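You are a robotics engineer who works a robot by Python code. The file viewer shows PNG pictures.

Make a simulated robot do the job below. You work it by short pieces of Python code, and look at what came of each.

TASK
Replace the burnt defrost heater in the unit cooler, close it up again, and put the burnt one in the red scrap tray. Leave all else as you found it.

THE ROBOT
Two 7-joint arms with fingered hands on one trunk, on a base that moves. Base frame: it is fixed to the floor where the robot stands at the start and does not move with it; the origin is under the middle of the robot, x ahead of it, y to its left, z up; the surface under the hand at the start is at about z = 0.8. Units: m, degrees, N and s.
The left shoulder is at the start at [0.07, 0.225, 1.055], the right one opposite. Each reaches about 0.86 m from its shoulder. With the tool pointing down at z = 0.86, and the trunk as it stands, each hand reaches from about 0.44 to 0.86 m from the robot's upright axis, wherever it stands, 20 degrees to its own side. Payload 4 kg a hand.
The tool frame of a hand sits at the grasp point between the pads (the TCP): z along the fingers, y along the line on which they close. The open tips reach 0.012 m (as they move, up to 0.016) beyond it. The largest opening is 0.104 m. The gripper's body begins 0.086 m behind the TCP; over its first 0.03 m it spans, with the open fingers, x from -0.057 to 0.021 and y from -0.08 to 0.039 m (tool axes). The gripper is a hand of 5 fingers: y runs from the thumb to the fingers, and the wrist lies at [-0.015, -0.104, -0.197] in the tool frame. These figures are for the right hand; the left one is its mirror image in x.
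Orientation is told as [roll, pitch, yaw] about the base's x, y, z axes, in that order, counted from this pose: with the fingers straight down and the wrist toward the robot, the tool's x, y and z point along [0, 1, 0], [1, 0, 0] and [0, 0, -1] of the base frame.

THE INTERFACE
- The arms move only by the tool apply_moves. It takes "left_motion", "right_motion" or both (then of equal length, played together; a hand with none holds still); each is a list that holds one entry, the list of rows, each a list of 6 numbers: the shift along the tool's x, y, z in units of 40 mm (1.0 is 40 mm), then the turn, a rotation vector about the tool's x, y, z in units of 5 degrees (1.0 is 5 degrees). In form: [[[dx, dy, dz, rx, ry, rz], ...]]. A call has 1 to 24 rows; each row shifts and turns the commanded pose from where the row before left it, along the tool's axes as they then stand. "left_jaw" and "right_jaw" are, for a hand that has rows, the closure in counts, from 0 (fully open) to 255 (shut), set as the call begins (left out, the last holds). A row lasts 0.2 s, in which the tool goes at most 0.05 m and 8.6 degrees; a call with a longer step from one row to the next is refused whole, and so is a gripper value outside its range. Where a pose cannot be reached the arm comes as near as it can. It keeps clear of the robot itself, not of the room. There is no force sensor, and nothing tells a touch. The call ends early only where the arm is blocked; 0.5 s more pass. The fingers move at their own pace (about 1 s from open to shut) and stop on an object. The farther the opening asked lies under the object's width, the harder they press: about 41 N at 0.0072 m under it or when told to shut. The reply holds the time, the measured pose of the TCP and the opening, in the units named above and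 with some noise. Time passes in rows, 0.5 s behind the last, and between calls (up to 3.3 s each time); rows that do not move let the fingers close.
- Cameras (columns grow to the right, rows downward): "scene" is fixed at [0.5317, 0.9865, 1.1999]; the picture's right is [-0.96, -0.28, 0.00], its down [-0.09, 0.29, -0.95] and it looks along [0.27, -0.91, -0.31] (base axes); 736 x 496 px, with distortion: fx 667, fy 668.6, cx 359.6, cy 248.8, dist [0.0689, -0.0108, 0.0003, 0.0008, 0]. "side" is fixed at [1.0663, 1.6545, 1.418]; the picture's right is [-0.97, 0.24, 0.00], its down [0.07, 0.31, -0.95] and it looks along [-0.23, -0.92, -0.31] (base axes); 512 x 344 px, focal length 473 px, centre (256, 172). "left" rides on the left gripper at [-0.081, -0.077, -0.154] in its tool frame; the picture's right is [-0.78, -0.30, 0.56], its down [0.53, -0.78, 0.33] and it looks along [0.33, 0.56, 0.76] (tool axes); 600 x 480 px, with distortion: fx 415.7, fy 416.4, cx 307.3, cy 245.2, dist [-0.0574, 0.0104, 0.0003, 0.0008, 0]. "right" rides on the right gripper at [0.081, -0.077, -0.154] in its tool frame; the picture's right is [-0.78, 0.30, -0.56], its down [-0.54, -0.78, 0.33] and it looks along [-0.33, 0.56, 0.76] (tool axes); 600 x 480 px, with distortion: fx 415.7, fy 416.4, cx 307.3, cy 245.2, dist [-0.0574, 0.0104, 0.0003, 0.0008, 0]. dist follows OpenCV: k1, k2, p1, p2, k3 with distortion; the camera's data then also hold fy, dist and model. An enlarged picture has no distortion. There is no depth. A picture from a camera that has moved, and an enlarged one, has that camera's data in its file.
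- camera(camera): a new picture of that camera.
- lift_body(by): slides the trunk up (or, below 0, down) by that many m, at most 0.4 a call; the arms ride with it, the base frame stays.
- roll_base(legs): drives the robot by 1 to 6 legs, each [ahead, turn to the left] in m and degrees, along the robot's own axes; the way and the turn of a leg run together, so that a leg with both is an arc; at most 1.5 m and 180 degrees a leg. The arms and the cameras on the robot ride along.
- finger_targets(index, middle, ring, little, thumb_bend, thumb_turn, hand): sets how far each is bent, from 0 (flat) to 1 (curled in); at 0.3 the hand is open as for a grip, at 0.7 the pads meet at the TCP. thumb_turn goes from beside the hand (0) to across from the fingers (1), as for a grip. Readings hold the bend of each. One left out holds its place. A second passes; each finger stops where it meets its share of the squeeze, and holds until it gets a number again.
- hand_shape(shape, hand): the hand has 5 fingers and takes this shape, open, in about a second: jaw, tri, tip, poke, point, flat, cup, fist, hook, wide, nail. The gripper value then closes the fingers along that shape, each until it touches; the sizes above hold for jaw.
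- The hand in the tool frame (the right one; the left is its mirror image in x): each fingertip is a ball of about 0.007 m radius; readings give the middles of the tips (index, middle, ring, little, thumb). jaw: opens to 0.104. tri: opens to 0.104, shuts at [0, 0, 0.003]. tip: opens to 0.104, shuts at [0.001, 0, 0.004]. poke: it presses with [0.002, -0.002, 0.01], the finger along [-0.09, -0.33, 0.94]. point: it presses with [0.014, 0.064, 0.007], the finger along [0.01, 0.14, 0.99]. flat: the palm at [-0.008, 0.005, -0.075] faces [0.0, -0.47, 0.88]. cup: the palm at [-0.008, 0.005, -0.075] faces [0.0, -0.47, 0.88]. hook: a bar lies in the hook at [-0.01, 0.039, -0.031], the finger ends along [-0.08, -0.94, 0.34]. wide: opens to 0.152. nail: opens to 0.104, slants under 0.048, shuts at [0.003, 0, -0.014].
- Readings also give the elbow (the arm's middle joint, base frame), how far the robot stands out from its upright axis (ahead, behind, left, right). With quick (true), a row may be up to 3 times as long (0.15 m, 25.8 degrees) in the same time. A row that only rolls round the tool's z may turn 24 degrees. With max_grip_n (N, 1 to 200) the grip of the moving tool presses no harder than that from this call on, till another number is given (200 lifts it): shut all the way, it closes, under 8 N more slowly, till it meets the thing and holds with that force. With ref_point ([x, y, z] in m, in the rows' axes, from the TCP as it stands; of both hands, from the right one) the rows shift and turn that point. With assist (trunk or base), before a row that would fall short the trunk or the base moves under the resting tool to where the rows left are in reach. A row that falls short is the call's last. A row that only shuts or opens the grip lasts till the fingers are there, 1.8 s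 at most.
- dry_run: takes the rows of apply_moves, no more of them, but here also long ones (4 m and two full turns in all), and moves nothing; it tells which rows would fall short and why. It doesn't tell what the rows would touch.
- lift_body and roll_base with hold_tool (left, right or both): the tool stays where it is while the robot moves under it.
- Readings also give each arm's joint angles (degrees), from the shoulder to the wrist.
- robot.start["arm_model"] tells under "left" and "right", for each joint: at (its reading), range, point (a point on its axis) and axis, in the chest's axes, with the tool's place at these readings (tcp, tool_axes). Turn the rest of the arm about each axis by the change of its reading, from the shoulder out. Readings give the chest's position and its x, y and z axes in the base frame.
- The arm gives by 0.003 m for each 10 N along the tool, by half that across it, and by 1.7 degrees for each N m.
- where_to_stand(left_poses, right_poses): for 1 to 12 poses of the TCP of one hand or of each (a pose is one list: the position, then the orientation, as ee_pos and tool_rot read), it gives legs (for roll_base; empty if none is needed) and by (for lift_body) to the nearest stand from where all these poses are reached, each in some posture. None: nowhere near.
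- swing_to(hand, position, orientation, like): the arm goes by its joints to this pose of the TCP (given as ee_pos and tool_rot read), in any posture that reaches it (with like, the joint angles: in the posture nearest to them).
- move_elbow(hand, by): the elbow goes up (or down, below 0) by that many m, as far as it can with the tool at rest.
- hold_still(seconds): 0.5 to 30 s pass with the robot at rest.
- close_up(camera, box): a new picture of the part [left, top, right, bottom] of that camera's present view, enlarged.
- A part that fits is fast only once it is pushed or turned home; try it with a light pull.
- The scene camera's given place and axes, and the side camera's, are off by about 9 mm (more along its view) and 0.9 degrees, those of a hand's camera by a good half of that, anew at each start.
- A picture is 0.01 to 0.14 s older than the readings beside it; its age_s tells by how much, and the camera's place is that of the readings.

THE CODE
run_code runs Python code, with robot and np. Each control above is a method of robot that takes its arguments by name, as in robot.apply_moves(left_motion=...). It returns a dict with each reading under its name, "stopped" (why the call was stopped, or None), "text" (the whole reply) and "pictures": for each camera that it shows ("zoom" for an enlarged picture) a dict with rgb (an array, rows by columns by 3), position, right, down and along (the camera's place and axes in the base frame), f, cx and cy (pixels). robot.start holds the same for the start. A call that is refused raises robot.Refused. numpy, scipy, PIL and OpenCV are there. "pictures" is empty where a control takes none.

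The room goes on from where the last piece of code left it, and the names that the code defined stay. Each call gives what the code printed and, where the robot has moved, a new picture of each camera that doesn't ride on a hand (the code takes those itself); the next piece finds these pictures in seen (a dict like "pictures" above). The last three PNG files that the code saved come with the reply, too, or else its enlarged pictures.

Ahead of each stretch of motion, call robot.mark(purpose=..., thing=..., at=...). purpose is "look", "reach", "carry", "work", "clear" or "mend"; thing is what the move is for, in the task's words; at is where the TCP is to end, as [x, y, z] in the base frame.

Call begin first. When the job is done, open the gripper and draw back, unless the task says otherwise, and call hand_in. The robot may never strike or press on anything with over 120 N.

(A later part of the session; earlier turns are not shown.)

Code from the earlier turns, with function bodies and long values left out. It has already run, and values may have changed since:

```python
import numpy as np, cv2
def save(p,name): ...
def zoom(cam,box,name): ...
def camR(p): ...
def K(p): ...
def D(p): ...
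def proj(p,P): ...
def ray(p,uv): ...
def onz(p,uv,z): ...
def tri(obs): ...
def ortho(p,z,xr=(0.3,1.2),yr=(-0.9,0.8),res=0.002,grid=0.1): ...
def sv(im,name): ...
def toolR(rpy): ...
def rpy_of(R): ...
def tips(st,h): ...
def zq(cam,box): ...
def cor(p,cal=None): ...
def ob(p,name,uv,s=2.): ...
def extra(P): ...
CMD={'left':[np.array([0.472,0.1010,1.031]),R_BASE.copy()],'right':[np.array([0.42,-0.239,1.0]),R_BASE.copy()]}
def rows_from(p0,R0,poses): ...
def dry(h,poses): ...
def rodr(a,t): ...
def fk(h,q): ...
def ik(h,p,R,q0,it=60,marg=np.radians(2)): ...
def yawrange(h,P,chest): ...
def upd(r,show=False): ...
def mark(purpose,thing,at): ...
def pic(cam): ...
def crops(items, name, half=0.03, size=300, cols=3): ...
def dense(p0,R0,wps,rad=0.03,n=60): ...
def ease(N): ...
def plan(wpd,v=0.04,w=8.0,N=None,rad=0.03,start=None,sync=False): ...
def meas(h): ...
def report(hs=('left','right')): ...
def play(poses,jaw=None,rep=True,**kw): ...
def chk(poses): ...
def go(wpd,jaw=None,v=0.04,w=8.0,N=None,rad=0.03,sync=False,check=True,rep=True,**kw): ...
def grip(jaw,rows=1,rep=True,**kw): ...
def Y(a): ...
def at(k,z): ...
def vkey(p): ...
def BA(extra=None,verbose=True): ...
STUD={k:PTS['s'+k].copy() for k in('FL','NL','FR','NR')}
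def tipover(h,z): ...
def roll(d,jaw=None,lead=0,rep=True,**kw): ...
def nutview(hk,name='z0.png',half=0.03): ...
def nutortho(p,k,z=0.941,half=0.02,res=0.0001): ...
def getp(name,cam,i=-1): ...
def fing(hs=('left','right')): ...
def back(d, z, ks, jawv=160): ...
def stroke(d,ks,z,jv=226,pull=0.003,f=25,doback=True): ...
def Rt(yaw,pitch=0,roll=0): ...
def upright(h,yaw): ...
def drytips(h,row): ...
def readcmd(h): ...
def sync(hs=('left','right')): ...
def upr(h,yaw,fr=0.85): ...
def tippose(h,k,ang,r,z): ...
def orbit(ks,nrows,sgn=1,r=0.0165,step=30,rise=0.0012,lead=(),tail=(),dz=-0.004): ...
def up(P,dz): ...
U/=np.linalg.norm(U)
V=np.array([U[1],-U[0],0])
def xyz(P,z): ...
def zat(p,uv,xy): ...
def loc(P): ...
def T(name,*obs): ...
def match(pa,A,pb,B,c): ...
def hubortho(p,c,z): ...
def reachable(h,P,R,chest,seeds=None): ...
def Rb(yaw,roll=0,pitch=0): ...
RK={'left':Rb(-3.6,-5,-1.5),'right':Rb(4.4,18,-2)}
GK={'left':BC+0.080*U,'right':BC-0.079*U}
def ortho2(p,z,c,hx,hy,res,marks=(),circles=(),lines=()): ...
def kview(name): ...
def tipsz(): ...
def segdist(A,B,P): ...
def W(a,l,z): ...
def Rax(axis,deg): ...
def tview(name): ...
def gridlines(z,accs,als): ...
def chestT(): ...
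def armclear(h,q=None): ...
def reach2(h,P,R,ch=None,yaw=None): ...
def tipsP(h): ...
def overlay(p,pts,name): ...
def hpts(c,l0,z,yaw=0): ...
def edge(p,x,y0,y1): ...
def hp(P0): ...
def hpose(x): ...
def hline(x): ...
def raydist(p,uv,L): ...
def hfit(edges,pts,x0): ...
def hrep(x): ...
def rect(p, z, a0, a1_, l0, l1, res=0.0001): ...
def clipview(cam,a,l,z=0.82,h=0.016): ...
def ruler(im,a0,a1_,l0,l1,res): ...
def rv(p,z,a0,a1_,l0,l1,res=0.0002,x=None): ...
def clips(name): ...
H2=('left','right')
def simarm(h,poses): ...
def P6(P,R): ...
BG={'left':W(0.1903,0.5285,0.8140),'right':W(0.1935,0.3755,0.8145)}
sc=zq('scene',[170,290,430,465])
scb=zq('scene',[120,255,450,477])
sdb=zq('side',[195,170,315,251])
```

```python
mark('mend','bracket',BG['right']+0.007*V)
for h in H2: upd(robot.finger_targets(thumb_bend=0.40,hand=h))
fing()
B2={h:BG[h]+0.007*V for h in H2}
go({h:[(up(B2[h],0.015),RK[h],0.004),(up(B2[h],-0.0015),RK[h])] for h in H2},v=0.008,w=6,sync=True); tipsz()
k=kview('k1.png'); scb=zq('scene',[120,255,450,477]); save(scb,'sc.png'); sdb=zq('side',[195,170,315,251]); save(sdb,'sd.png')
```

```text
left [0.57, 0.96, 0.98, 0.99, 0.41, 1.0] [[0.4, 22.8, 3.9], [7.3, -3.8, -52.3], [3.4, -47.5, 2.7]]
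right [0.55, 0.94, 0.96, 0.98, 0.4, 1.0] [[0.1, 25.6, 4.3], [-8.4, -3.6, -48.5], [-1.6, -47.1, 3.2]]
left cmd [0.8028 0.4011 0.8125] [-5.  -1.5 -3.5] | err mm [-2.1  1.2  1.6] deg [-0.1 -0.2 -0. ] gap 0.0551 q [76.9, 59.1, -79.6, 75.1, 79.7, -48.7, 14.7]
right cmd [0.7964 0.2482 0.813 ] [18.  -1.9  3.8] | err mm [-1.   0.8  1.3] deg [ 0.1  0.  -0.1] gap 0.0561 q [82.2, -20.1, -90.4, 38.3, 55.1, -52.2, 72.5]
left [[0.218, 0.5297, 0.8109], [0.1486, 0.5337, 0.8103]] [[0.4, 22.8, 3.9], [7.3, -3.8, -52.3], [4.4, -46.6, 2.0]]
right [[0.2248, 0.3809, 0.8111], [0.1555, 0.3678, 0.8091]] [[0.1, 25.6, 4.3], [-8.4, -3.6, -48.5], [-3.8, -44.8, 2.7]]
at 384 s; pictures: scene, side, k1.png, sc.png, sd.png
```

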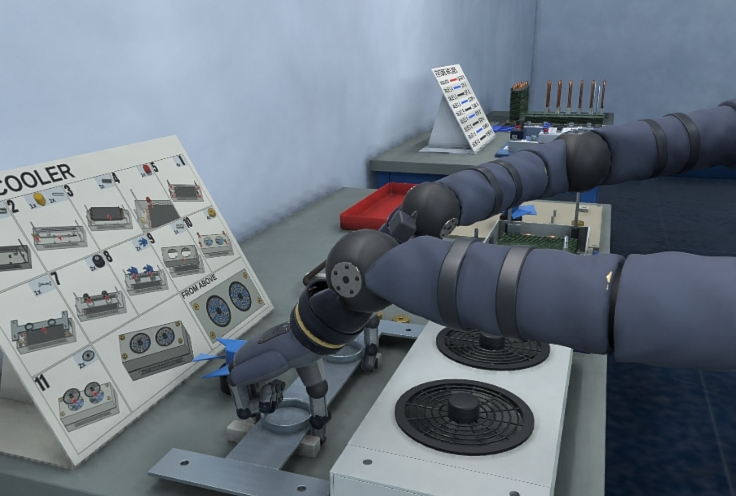

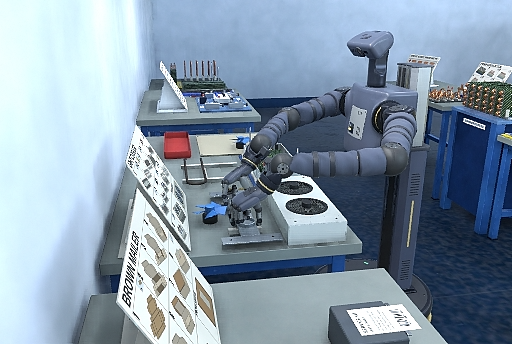

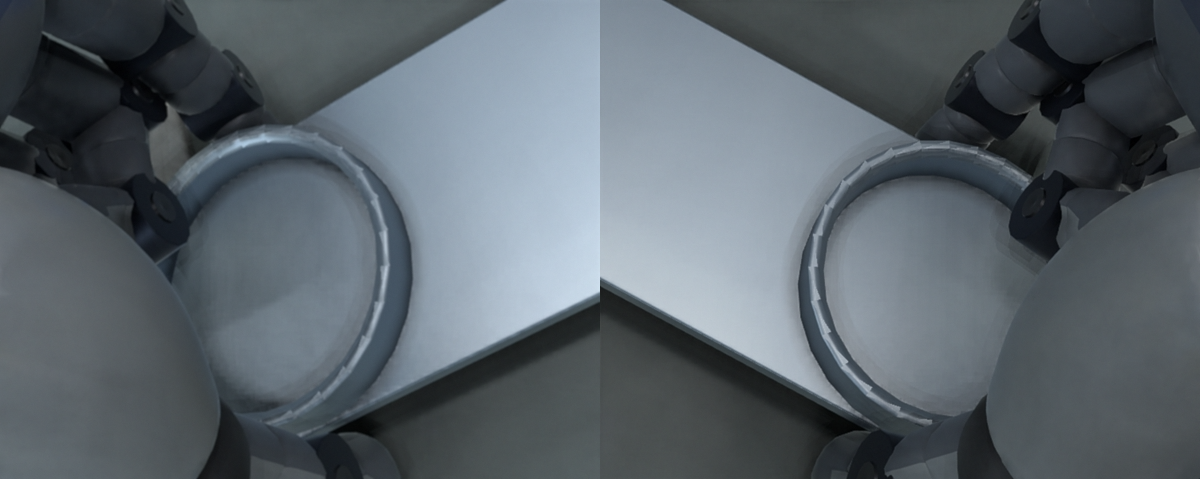

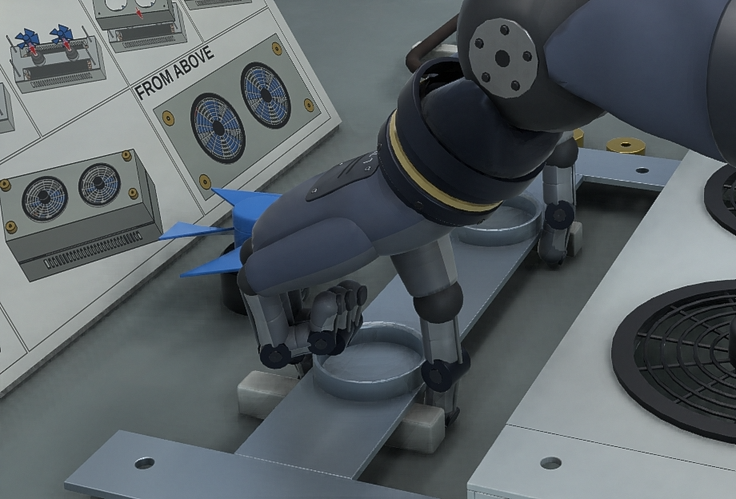

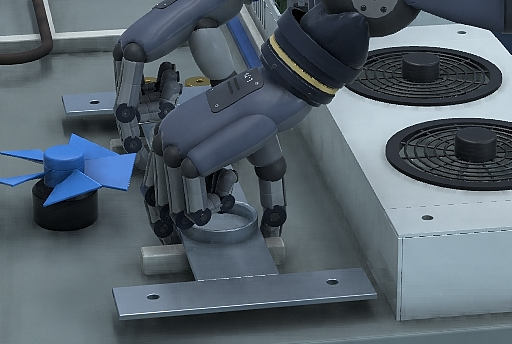

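```python
mark('mend','bracket',up(BG['right'],0.009))
PN={'left':W(0.188,0.5305,0.8238),'right':W(0.1905,0.3745,0.8242)}
play({h:[(CMD[h][0],RK[h]),((CMD[h][0]+PN[h])/2,RK[h]),(PN[h],RK[h])] for h in H2},{h:85 for h in H2}); tipsz()
k=kview('k1.png')
def cupviews(name,z,c):
    im=[]
    for h in H2:
        p=zq(h,[200,200,420,440] if h=='left' else [180,200,400,440]); q=loc(c[h]); im.append(rv(p,z,q[0]-0.045,q[0]+0.045,q[1]-0.045,q[1]+0.045,0.00015)[:599,:599])
    sv(np.hstack(im),name)
cupviews('c1.png',0.8273,PN)
```

```text
left cmd [0.7937 0.4037 0.8238] [-5.  -1.5 -3.5] | err mm [-0.7  0.2  1.3] deg [-0.1 -0.2 -0. ] gap 0.0678 q [78.0, 61.2, -79.1, 78.1, 79.6, -50.5, 15.6]
right cmd [0.7864 0.2478 0.8242] [18.  -1.9  3.8] | err mm [ 0.4  0.6 -0.1] deg [ 0.1  0.  -0.3] gap 0.0693 q [85.2, -17.9, -93.3, 44.1, 57.2, -53.8, 76.5]
left [[0.2297, 0.5303, 0.8228], [0.145, 0.5301, 0.8207]] [[-0.1, 42.3, 3.6], [8.2, -4.2, -48.3], [-0.2, -42.4, 3.2]]
right [[0.2314, 0.3817, 0.8217], [0.1494, 0.3712, 0.8201]] [[0.3, 40.9, 4.1], [-8.1, -3.6, -47.5], [0.4, -41.8, 2.9]]
at 385 s; pictures: scene, side, k1.png, c1.png
```

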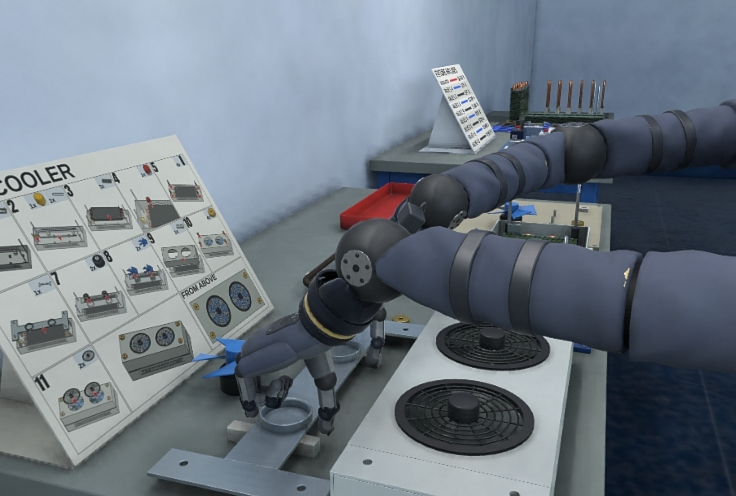

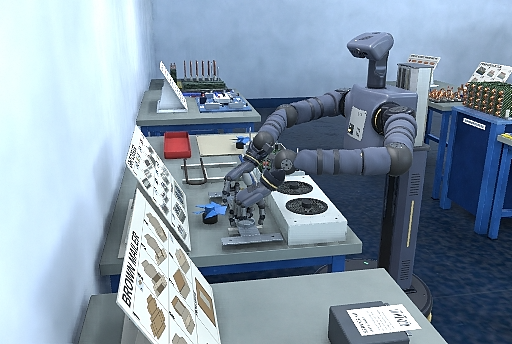

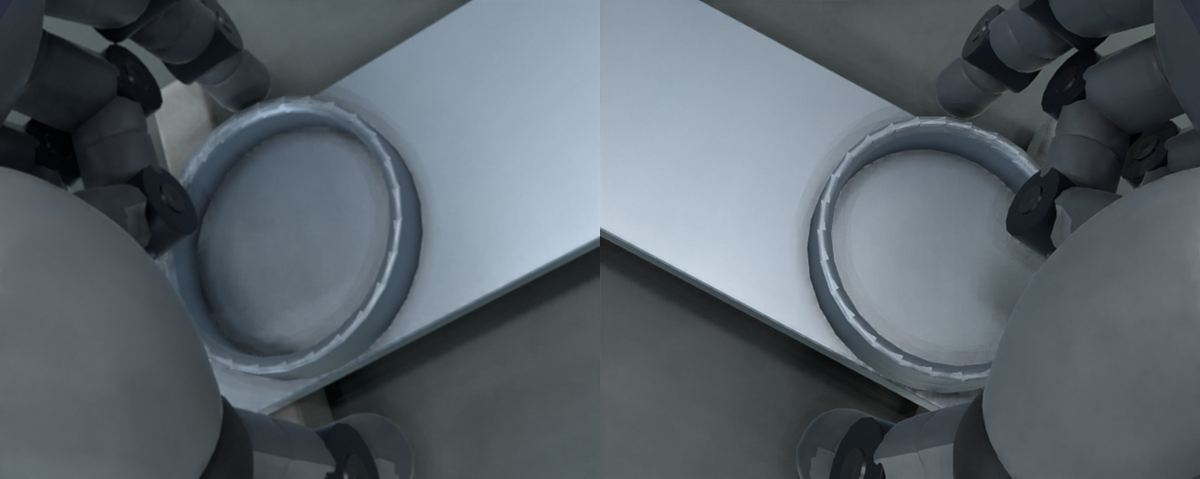

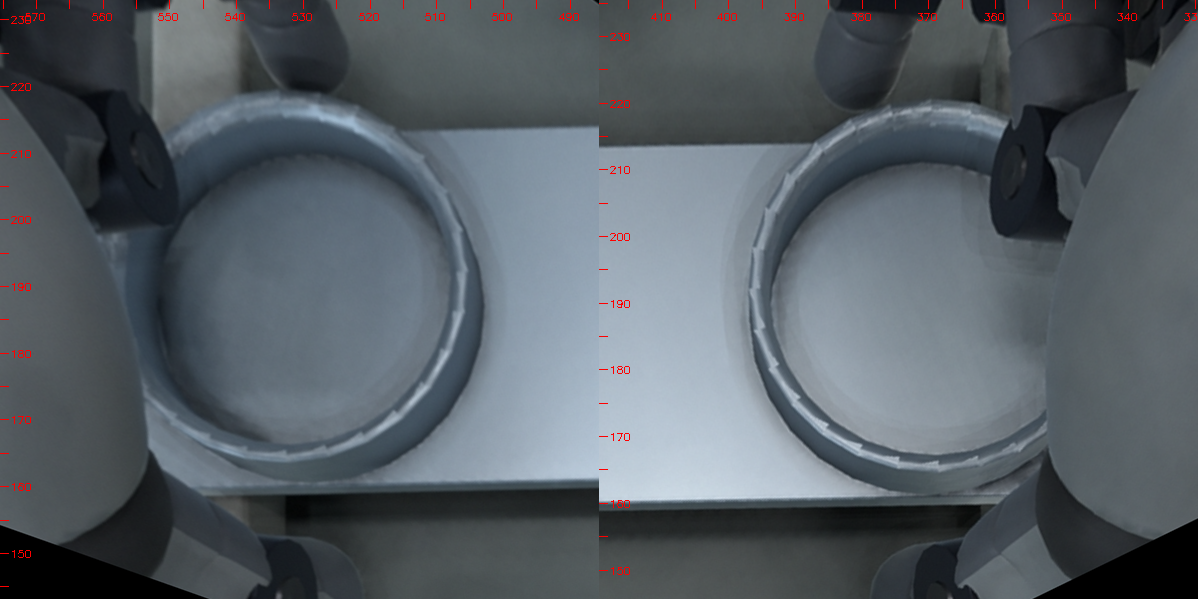

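```python
RK2={'left':Rax(U,-1.5)@RK['left'],'right':Rax(U,-1.2)@RK['right']}
PN={'left':W(0.1910,0.5298,0.8178),'right':W(0.1912,0.3742,0.8183)}
mark('mend','bracket',PN['right'])
go({h:[(PN[h],RK2[h])] for h in H2},jaw={h:95 for h in H2},v=0.006,w=3,sync=True,max_grip_n=12); tipsz()
grip({h:134 for h in H2},rows=2,max_grip_n=12); tipsz()
k0=kview('k1.png'); scb=zq('scene',[220,370,350,458]); save(scb,'sc.png'); sdb=zq('side',[195,170,315,251]); save(sdb,'sd.png')
```

```text
left cmd [0.7966 0.4028 0.8178] [-5.  -3.  -3.5] | err mm [ 0.2 -0.4  1. ] deg [-0.  -0.1 -0. ] gap 0.0641 q [76.7, 61.4, -79.6, 78.3, 78.7, -47.2, 16.2]
right cmd [0.787  0.2475 0.8183] [17.9 -3.1  3.8] | err mm [-1.   1.7 -1.1] deg [-0.1  0.2 -0.3] gap 0.0653 q [84.1, -17.9, -94.4, 44.4, 55.3, -52.8, 78.0]
left [[0.231, 0.5288, 0.8165], [0.1508, 0.5295, 0.8134]] [[-0.3, 39.6, 4.5], [8.2, -4.2, -48.3], [0.4, -40.6, 3.2]]
right [[0.229, 0.381, 0.815], [0.1502, 0.3718, 0.812]] [[-1.0, 39.1, 4.1], [-9.8, -4.4, -46.2], [-0.1, -40.3, 3.3]]
left cmd [0.7966 0.4028 0.8178] [-5.  -3.  -3.5] | err mm [ 0.3 -0.1 -0.9] deg [-0.2 -0.1 -0. ] gap 0.0449 q [76.6, 61.3, -79.7, 78.2, 78.6, -47.2, 16.1]
right cmd [0.787  0.2475 0.8183] [17.9 -3.1  3.8] | err mm [-0.5  1.9 -1.6] deg [-0.1  0.3 -0.4] gap 0.0478 q [84.1, -18.0, -94.4, 44.3, 55.2, -52.8, 78.0]
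left [[0.2195, 0.5288, 0.8149], [0.1597, 0.5298, 0.8115]] [[-0.7, 28.1, 3.6], [8.0, -3.1, -55.6], [0.5, -31.8, 3.7]]
right [[0.2215, 0.3811, 0.8147], [0.1594, 0.3739, 0.8121]] [[0.1, 31.2, 3.7], [-9.4, -2.9, -56.5], [0.6, -31.4, 3.4]]
at 388 s; pictures: scene, side, k1.png, sc.png, sd.png
```

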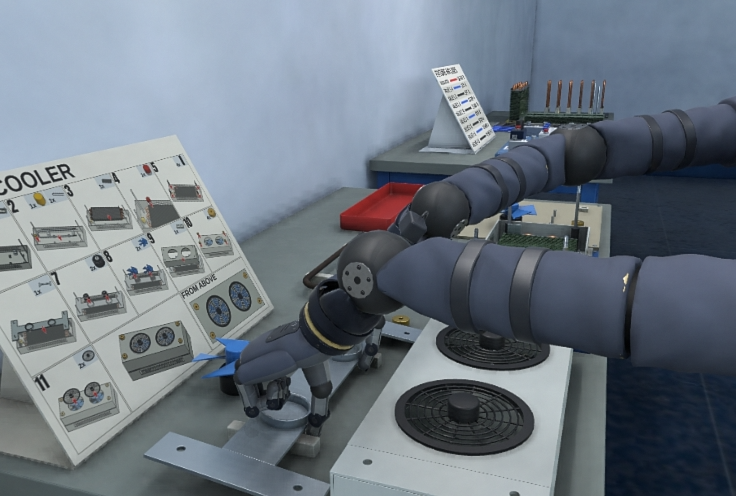

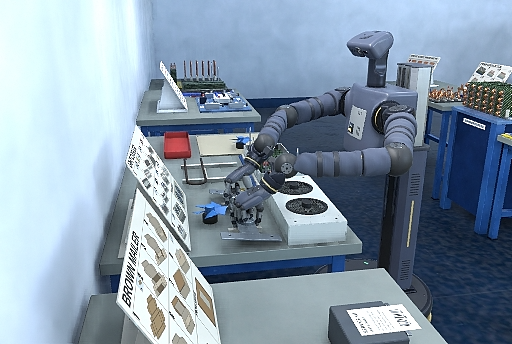

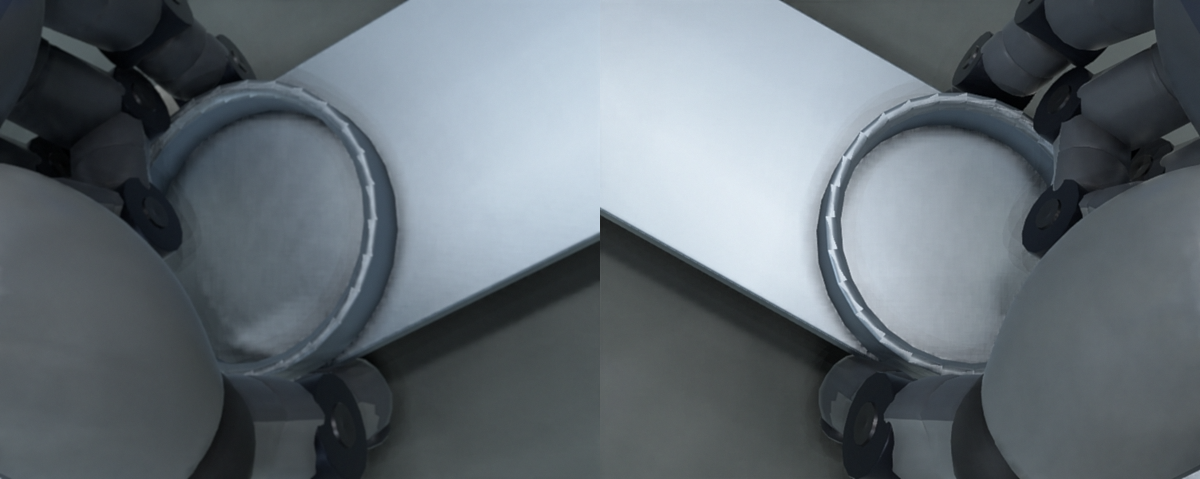

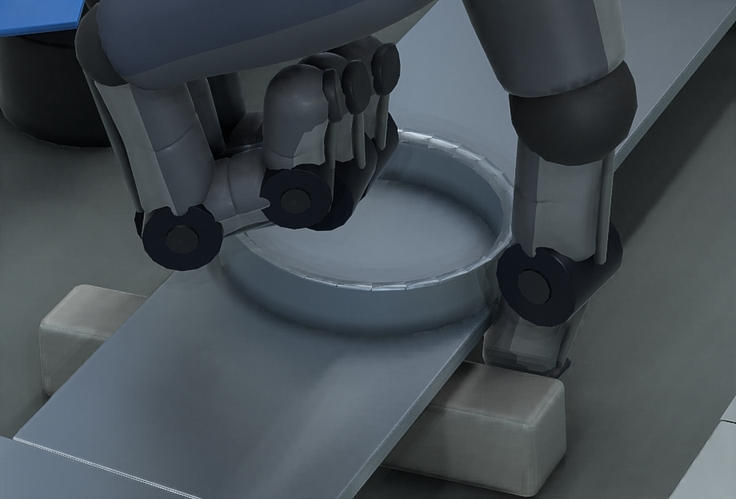

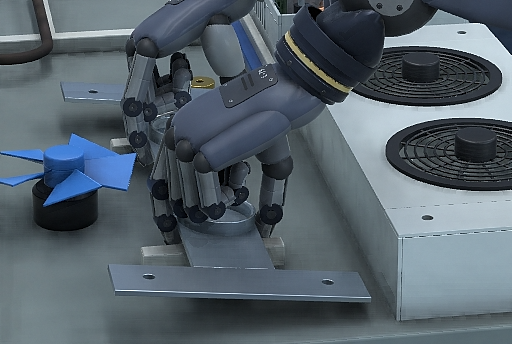

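```python
s_big=zq('scene',[120,255,450,477]); save(s_big,'sc.png')
T('FL hole at rest',(s_big,(144,463)),(sdb,(153,297)))
sh=zq('scene',[135,425,335,496]); save(sh,'sh.png')
sd2=zq('side',[212,218,292,252]); save(sd2,'sd.png')
```

```text
FL hole at rest [0.8572 0.4996 0.8207] local [0.2454 0.6302 0.8207] [array([-0.1, -1.1]), array([0.2, 0.6])]
at 388 s; pictures: sc.png, sh.png, sd.png
```

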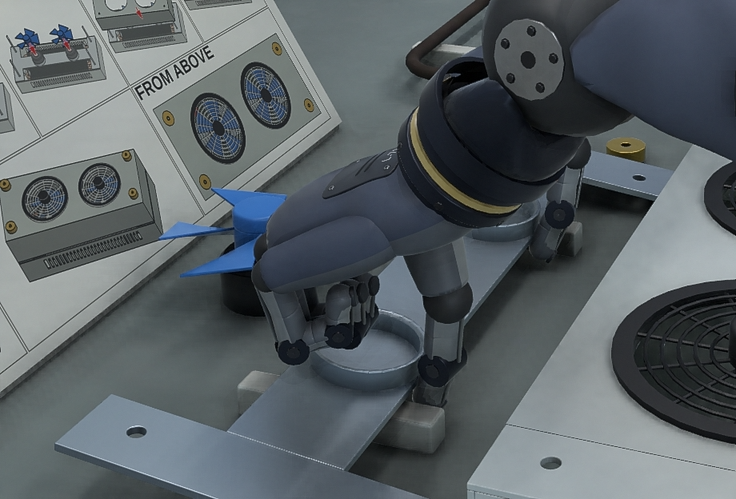

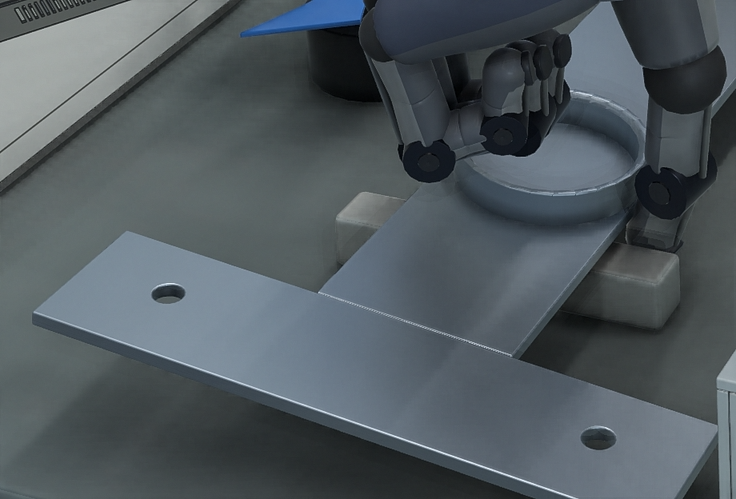

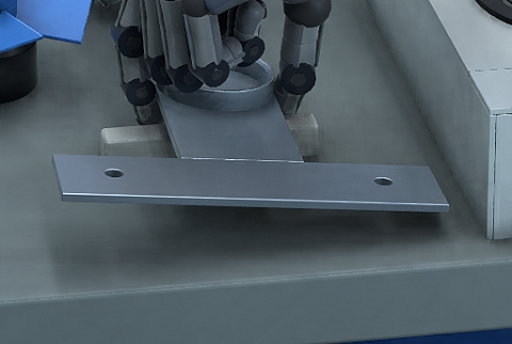

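```python
A=T('FL',(sh,(168,293)),(sd2,(114,173))); B=T('NL',(sh,(598,437)),(sd2,(384,181)))
print(np.linalg.norm(A-B),np.degrees(np.arcsin((A[2]-B[2])/0.12)))
T('rail far corner',(sh,(338,220)),(sd2,(101,138)))
print(zat(cor(sh),(678,256),W(0.143,0.544,0)), zat(cor(sh),(338,220),W(0.243,0.558,0)))
print(zat(cor(s_big),(639,177),W(0.135,0.273,0)))
fing()
```

```text
FL [0.8596 0.4993 0.8354] local [0.2478 0.6301 0.8354] [array([-0.1, -1.9]), array([0.4, 1. ])]
NL [0.741  0.5066 0.8216] local [0.1289 0.6299 0.8216] [array([-0.2, -1.5]), array([0.3, 0.7])]
0.11963696240721777 6.603086297003748
rail far corner [0.8516 0.4253 0.8149] local [0.2444 0.5557 0.8149] [array([-0.5, -7.6]), array([1.6, 4.3])]
(np.float64(0.815415250793604), array([0.0019, 0.0007])) (np.float64(0.8141312533150822), array([-0., -0.]))
(np.float64(0.8147261411352433), array([-0.0029, -0.0006]))
left [0.53, 0.99, 1.0, 1.0, 0.52, 1.0] [[-0.7, 28.1, 3.6], [8.0, -3.1, -55.6], [0.5, -31.8, 3.7]]
right [0.52, 0.99, 1.0, 1.0, 0.52, 1.0] [[0.1, 31.2, 3.7], [-9.4, -2.9, -56.5], [0.6, -31.4, 3.4]]
at 388 s; pictures: none, as the robot has not moved
```

```python
RK3={'left':Rax(U,0.8)@RK['left'],'right':Rax(U,0.9)@RK['right']}
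PN={'left':W(0.1905,0.531,0.8284),'right':W(0.1912,0.3715,0.8290)}
mark('mend','bracket',PN['right'])
grip({h:116 for h in H2},rows=1,rep=False); 
play({h:[(CMD[h][0],RK2[h]),(CMD[h][0]*0.6+PN[h]*0.4,RK2[h]),(PN[h],RK3[h])] for h in H2},{h:92 for h in H2}); tipsz()
cupviews('c1.png',0.830,PN)
sh=zq('scene',[135,425,335,496]); save(sh,'sh.png'); sd2=zq('side',[212,218,292,252]); save(sd2,'sd.png')
```

```text
left cmd [0.7962 0.404  0.8284] [-5.  -0.7 -3.5] | err mm [ 0.4  0.9 -0.7] deg [-0.1 -0.1 -0. ] gap 0.0688 q [78.4, 60.1, -79.2, 76.2, 80.3, -51.4, 14.6]
right cmd [0.7869 0.2448 0.829 ] [18.1 -1.   3.8] | err mm [0.2 0.7 0.1] deg [ 0.1 -0.1 -0.2] gap 0.0667 q [84.9, -17.6, -92.4, 43.9, 57.9, -54.2, 75.3]
left [[0.2307, 0.5319, 0.8249], [0.1497, 0.5313, 0.8238]] [[0.2, 39.8, 3.4], [7.8, -3.5, -46.7], [-0.2, -41.2, 3.4]]
right [[0.2304, 0.3782, 0.8261], [0.1504, 0.3685, 0.8251]] [[-0.2, 39.4, 3.9], [-9.3, -3.6, -47.2], [0.4, -41.2, 3.5]]
at 390 s; pictures: scene, side, c1.png, sh.png, sd.png
```

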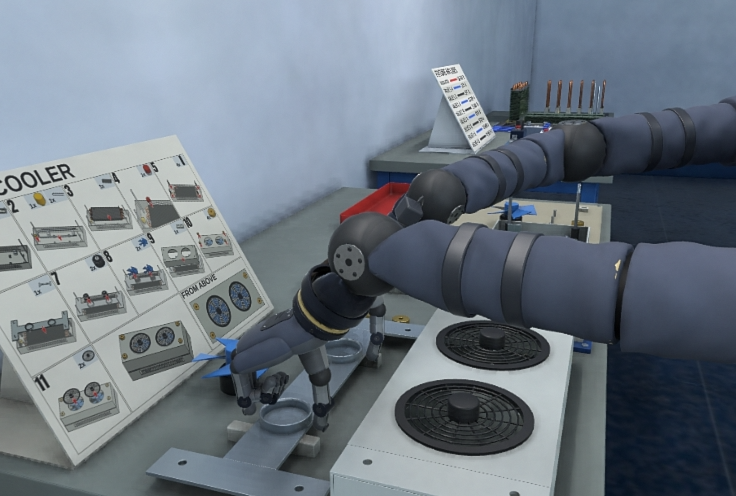

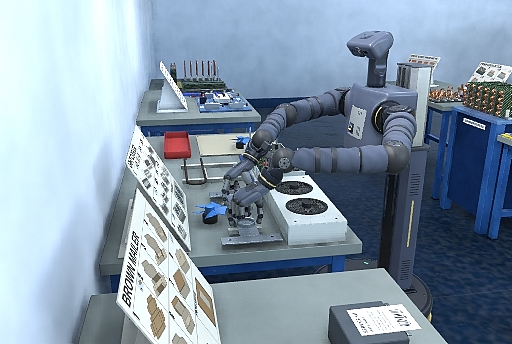

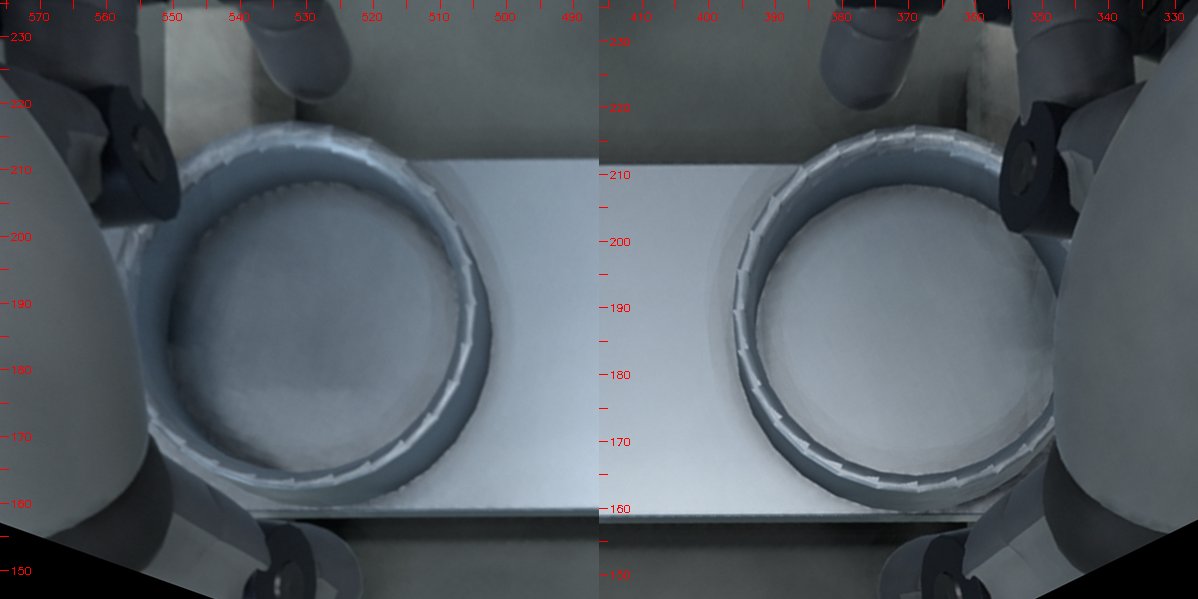

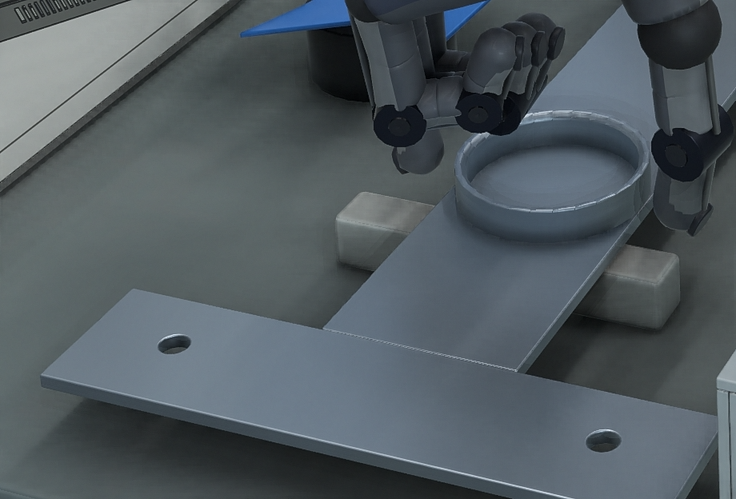

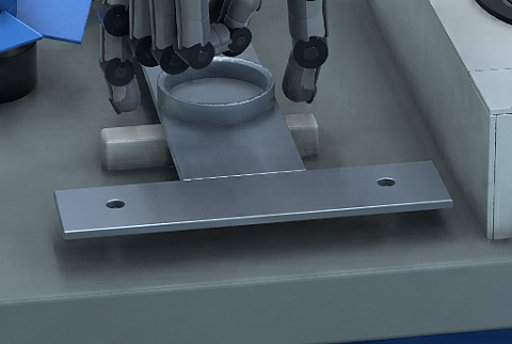

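```python
T('index',(sh,(418,150)),(sd2,(124,97))); T('thumb',(sh,(681,207)),(sd2,(299,85))); T('rim',(sh,(553,161)),(sd2,(216,83)))
T('FL',(sh,(174,343)),(sd2,(115,204))); T('NL',(sh,(603,440)),(sd2,(386,182)))
for nm,uv,xy in (('index',(418,150),W(0.2307,0.5316,0)),('thumb',(681,207),W(0.1497,0.5313,0)),('rim',(553,161),W(0.1895,0.531,0)),('cupfloor',(553,193),W(0.1895,0.531,0))): print(nm,zat(cor(sh),uv,xy))
```

```text
index [0.837  0.4026 0.825 ] local [0.2313 0.5321 0.825 ] [array([-0.2, -2.6]), array([0.5, 1.5])]
thumb [0.7548 0.4087 0.8245] local [0.1489 0.5331 0.8245] [array([-0.5, -5.1]), array([1.1, 2.8])]
rim [0.7941 0.405  0.8291] local [0.1883 0.5318 0.8291] [array([-0.1, -0.9]), array([0.2, 0.5])]
FL [0.8594 0.4992 0.8206] local [0.2476 0.63   0.8206] [array([-0.1, -1.6]), array([0.3, 0.8])]
NL [0.7399 0.5061 0.8207] local [0.1279 0.6294 0.8207] [array([-0.2, -1.7]), array([0.4, 0.8])]
index (np.float64(0.8240700084754652), array([0.0007, 0.0004]))
thumb (np.float64(0.821679071911315), array([-0.0001, -0.    ]))
rim (np.float64(0.8280790409668306), array([-0.0006, -0.0003]))
cupfloor (np.float64(0.8178651090616585), array([-0.0003, -0.0001]))
at 390 s; pictures: none, as the robot has not moved
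```

```python
PN={'left':W(0.1897,0.5305,0.8282),'right':W(0.1902,0.3678,0.8284)}
play({h:[(PN[h],RK3[h])] for h in H2},rep=False)
grip({h:140 for h in H2},rows=2,max_grip_n=15); tipsz(); k0=kview('k0.png')
sh0=zq('scene',[135,415,335,496])
mark('carry','bracket',xyz(GK['right'],0.874))
go({h:[(up(PN[h],0.015),RK3[h])] for h in H2},v=0.006,w=3,sync=True); tipsz(); k1=kview('k1.png')
sh=zq('scene',[135,415,335,496]); sv(np.vstack([sh0['rgb'],sh['rgb']]).astype(np.uint8),'sh.png')
```

```text
left cmd [0.7954 0.4036 0.8282] [-5.  -0.7 -3.5] | err mm [ 0.1  0.4 -0.9] deg [-0.  -0.1 -0. ] gap 0.0464 q [78.4, 60.3, -79.2, 76.6, 80.2, -51.5, 14.9]
right cmd [0.7856 0.2412 0.8284] [18.1 -1.   3.8] | err mm [-0.3  1.1 -0.3] deg [ 0.1 -0.2 -0.2] gap 0.048 q [84.9, -16.6, -92.5, 45.7, 57.4, -54.5, 76.2]
left [[0.2196, 0.5305, 0.8237], [0.1563, 0.5301, 0.8243]] [[-0.1, 29.7, 4.0], [8.3, -3.9, -54.3], [-0.6, -33.5, 2.6]]
right [[0.221, 0.3748, 0.825], [0.1583, 0.3658, 0.8252]] [[0.7, 31.6, 4.2], [-8.3, -4.1, -56.5], [0.1, -31.7, 2.4]]
left cmd [0.7954 0.4036 0.8432] [-5.  -0.7 -3.5] | err mm [-0.1  1.2  0.6] deg [-0.1  0.  -0. ] gap 0.049 q [79.7, 60.4, -78.4, 76.9, 80.4, -53.5, 14.7]
right cmd [0.7856 0.2412 0.8434] [18.1 -1.   3.8] | err mm [-0.1  1.9 -1.6] deg [ 0.1 -0.1 -0.2] gap 0.0485 q [86.2, -16.3, -91.4, 46.5, 58.0, -55.9, 75.8]
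left [[0.2193, 0.5313, 0.8402], [0.1554, 0.5318, 0.8402]] [[-0.1, 29.7, 4.0], [8.5, -3.2, -54.8], [0.4, -34.2, 3.2]]
right [[0.221, 0.3736, 0.8386], [0.1575, 0.3668, 0.8386]] [[-1.2, 31.2, 3.6], [-9.8, -3.4, -58.3], [0.3, -32.6, 2.8]]
at 394 s; pictures: scene, side, k0.png, k1.png, sh.png
```

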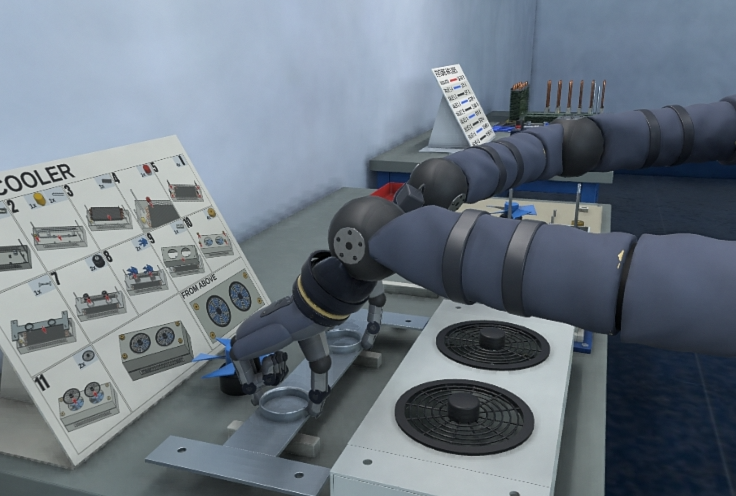

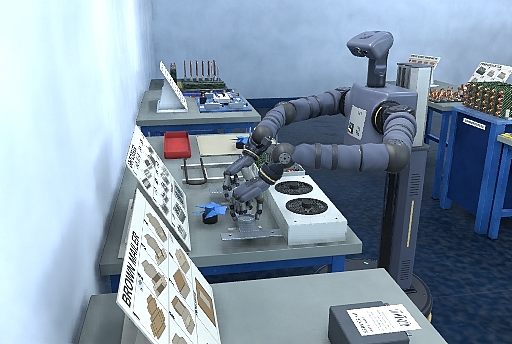

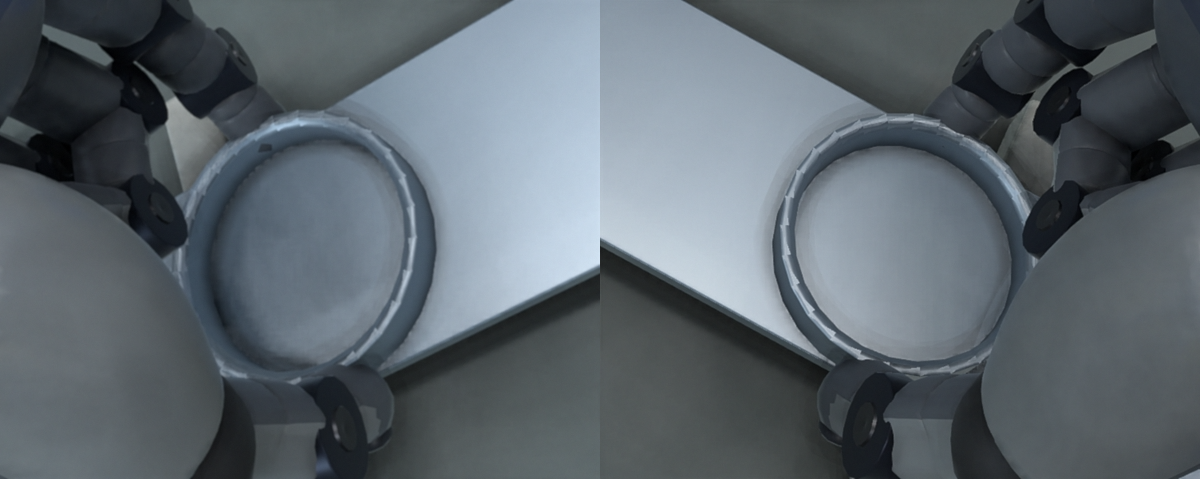

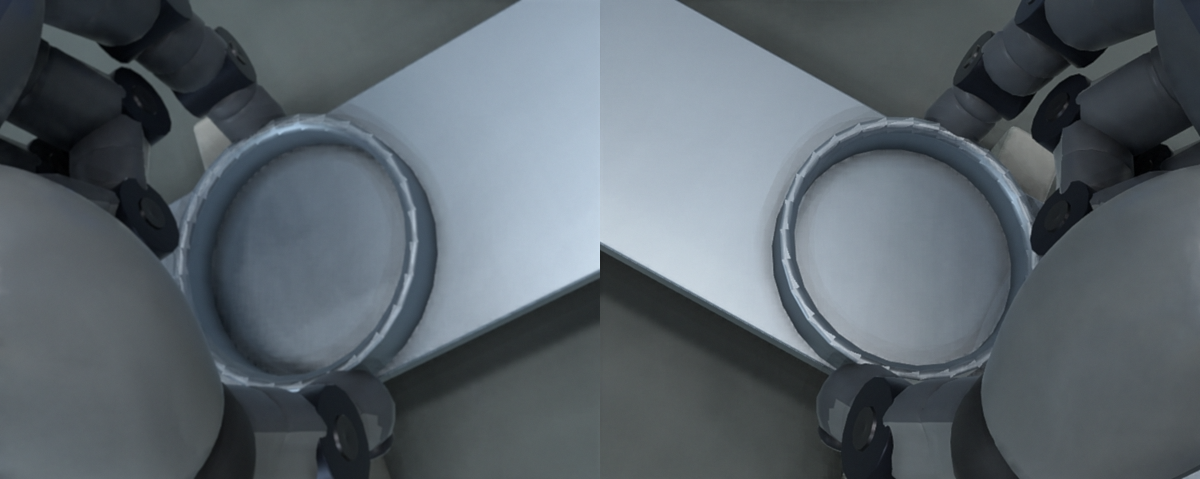

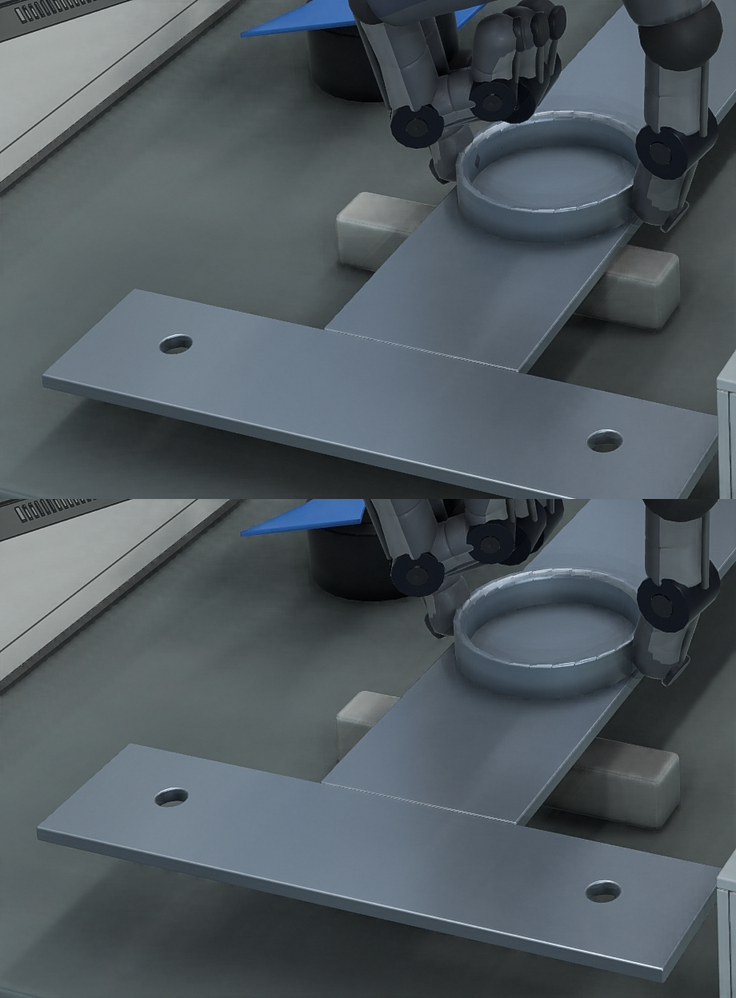

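```python
def shift(a,b,box):
    x0,y0,x1,y1=box; f=lambda p: cv2.cvtColor(np.asarray(p['rgb']).astype(np.uint8),cv2.COLOR_RGB2GRAY)[y0:y1,x0:x1].astype(np.float32)
    A,B=f(a),f(b); M=np.eye(2,3,dtype=np.float32)
    _,M=cv2.findTransformECC(A,B,M,cv2.MOTION_TRANSLATION,(3,100,1e-5),None,5); return np.round(M[:,2],2)
BX={'left':(300,100,460,340),'right':(150,100,330,340)}
k2=kview('k2.png'); upd(robot.hold_still(seconds=1.0)); k3=kview('k3.png')
for h in H2: print(h,shift(k0[h],k1[h],BX[h]),shift(k1[h],k2[h],BX[h]),shift(k2[h],k3[h],BX[h]))
import os; os.remove('k2.png'); report()
```

```text
left [1.27 3.97] [-0.   -0.01] [1.36 1.4 ]
right [-0.38  3.85] [-0. -0.] [ 0.21 -0.68]
left cmd [0.7954 0.4036 0.8432] [-5.  -0.7 -3.5] | err mm [-0.3  1.2  0.7] deg [-0.1  0.  -0. ] gap 0.0488 q [79.7, 60.4, -78.4, 76.9, 80.4, -53.5, 14.7]
right cmd [0.7856 0.2412 0.8434] [18.1 -1.   3.8] | err mm [ 0.1  2.  -1.6] deg [ 0.1 -0.1 -0.2] gap 0.047 q [86.2, -16.4, -91.3, 46.3, 58.0, -55.9, 75.7]
at 395 s; pictures: scene, side, k3.png
```

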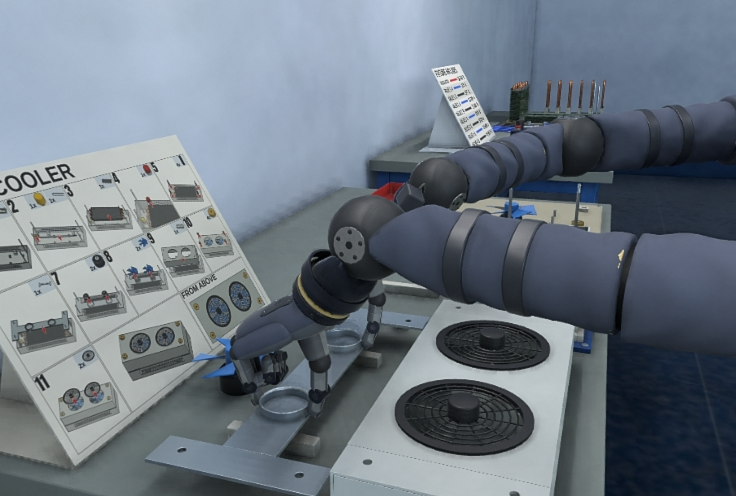

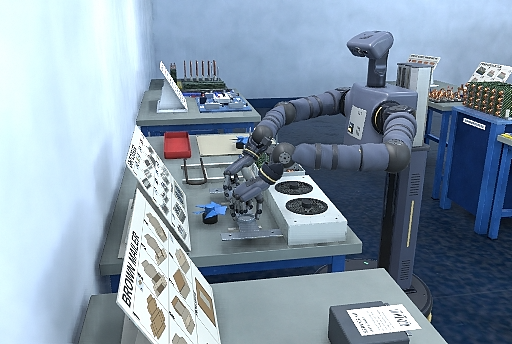

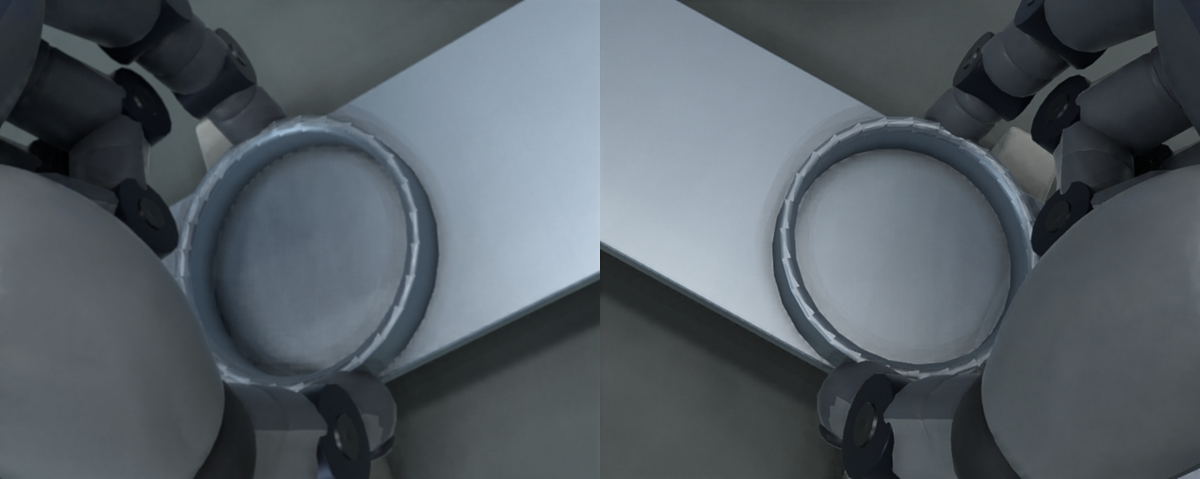

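```python
shA=zq('scene',[135,415,335,496])
upd(robot.hold_still(seconds=1.5)); k4=kview('k3.png'); shB=zq('scene',[135,415,335,496])
for h in H2: print(h,shift(k3[h],k4[h],BX[h]))
print('thumb',shift(k3['left'],k4['left'],(230,400,400,478)),'index',shift(k3['left'],k4['left'],(170,20,270,110)))
print('holes',shift(sh,shA,(140,270,200,325)),shift(sh,shA,(570,365,630,420)),shift(shA,shB,(140,270,200,325)),shift(shA,shB,(570,365,630,420))); fing()
```

```text
left [0.4  0.51]
right [-0.73  1.13]
thumb [-0.32 -0.27] index [0.09 1.26]
holes [0.24 0.12] [ 0.45 -0.17] [0.29 0.64] [ 0.11 -0.31]
left [0.52, 0.99, 1.0, 1.0, 0.52, 1.0] [[-0.1, 29.7, 4.0], [8.1, -2.9, -55.3], [0.4, -34.2, 3.2]]
right [0.51, 0.98, 1.0, 1.0, 0.51, 1.0] [[0.1, 31.0, 3.8], [-9.1, -3.2, -54.7], [0.3, -32.6, 2.8]]
at 397 s; pictures: scene, side, k3.png
```

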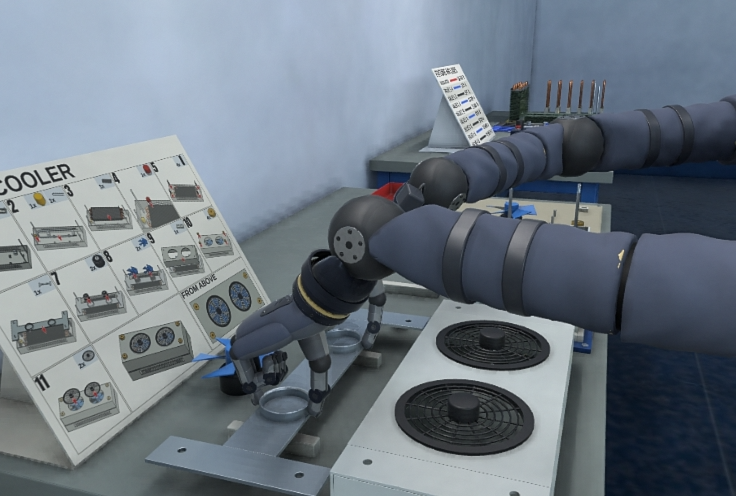

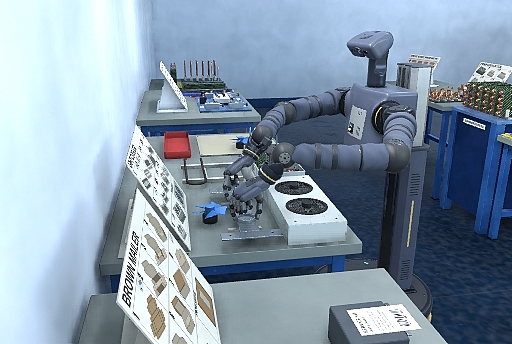

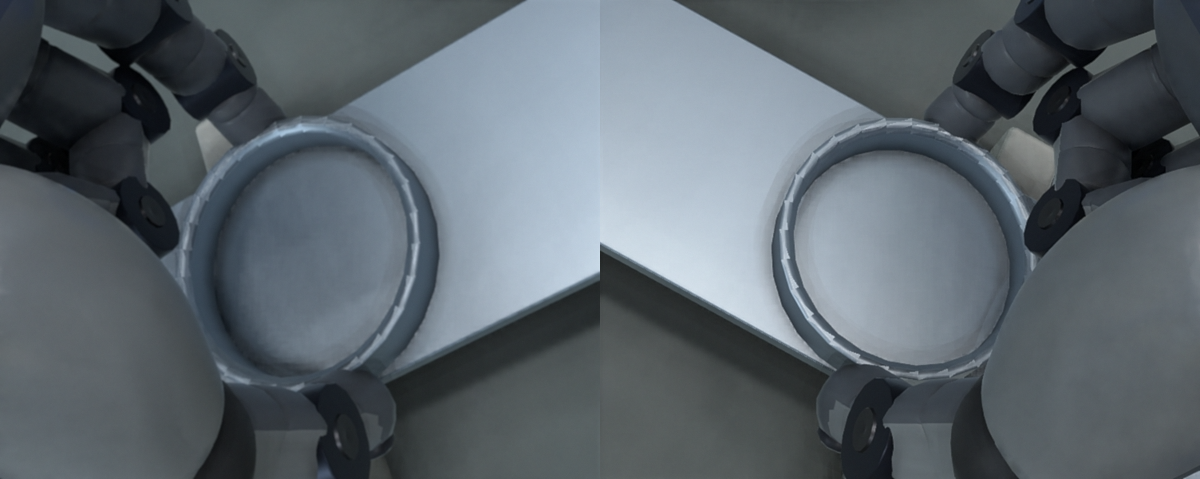

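```python
print({k:loc(xyz(v,0.944)) for k,v in STUD.items()})
SG={'left':W(0.0012,0.0795,0.964),'right':W(0.0005,-0.0832,0.964)}
go({h:[(xyz(PN[h],0.974),RK3[h],0.045),(xyz(SG[h],0.974),RK3[h],0.008),(SG[h],RK3[h])] for h in H2},v=[0.018,0.022,0.006],w=3,sync=True); tipsz()
k5=kview('k3.png')
for h in H2: print(h,shift(k4[h],k5[h],BX[h]))
L23=pic('left'); R23=pic('right')
ims=[]
for p in (L23,R23):
    im=np.ascontiguousarray(p['rgb']).astype(np.uint8).copy()
    for u in proj(cor(p),[xyz(v,0.955) for v in STUD.values()]): cv2.drawMarker(im,(int(round(u[0])),int(round(u[1]))),(255,0,0),cv2.MARKER_CROSS,7,1)
    ims.append(im)
sv(np.hstack(ims),'z2.png')
```

```text
{'FL': array([0.06  , 0.1778, 0.944 ]), 'NL': array([-0.0598,  0.1788,  0.944 ]), 'FR': array([ 0.0603, -0.1783,  0.944 ]), 'NR': array([-0.0601, -0.179 ,  0.944 ])}
left cmd [ 0.5789 -0.0347  0.964 ] [-5.  -0.7 -3.5] | err mm [ 0.6 -1.6 -0.3] deg [-0.  -0.1  0.1] gap 0.0479 q [101.8, 17.2, -81.3, 119.2, 67.7, -95.7, 97.4]
right cmd [ 0.568 -0.197  0.964] [18.1 -1.   3.8] | err mm [-0.8  0.2  0. ] deg [0.2 0.2 0.2] gap 0.0487 q [95.7, 77.0, -74.7, 137.5, 81.3, -69.7, 67.0]
left [[0.0315, 0.0792, 0.9595], [-0.0323, 0.0779, 0.96]] [[1.6, 29.5, 4.5], [9.5, -2.4, -56.5], [0.4, -34.2, 3.2]]
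right [[0.0303, -0.0776, 0.9609], [-0.0327, -0.0862, 0.961]] [[0.1, 31.0, 3.8], [-9.4, -4.0, -54.3], [0.3, -32.6, 2.8]]
left [2.55 3.46]
right [-2.57  1.54]
at 404 s; pictures: scene, side, k3.png, z2.png
```

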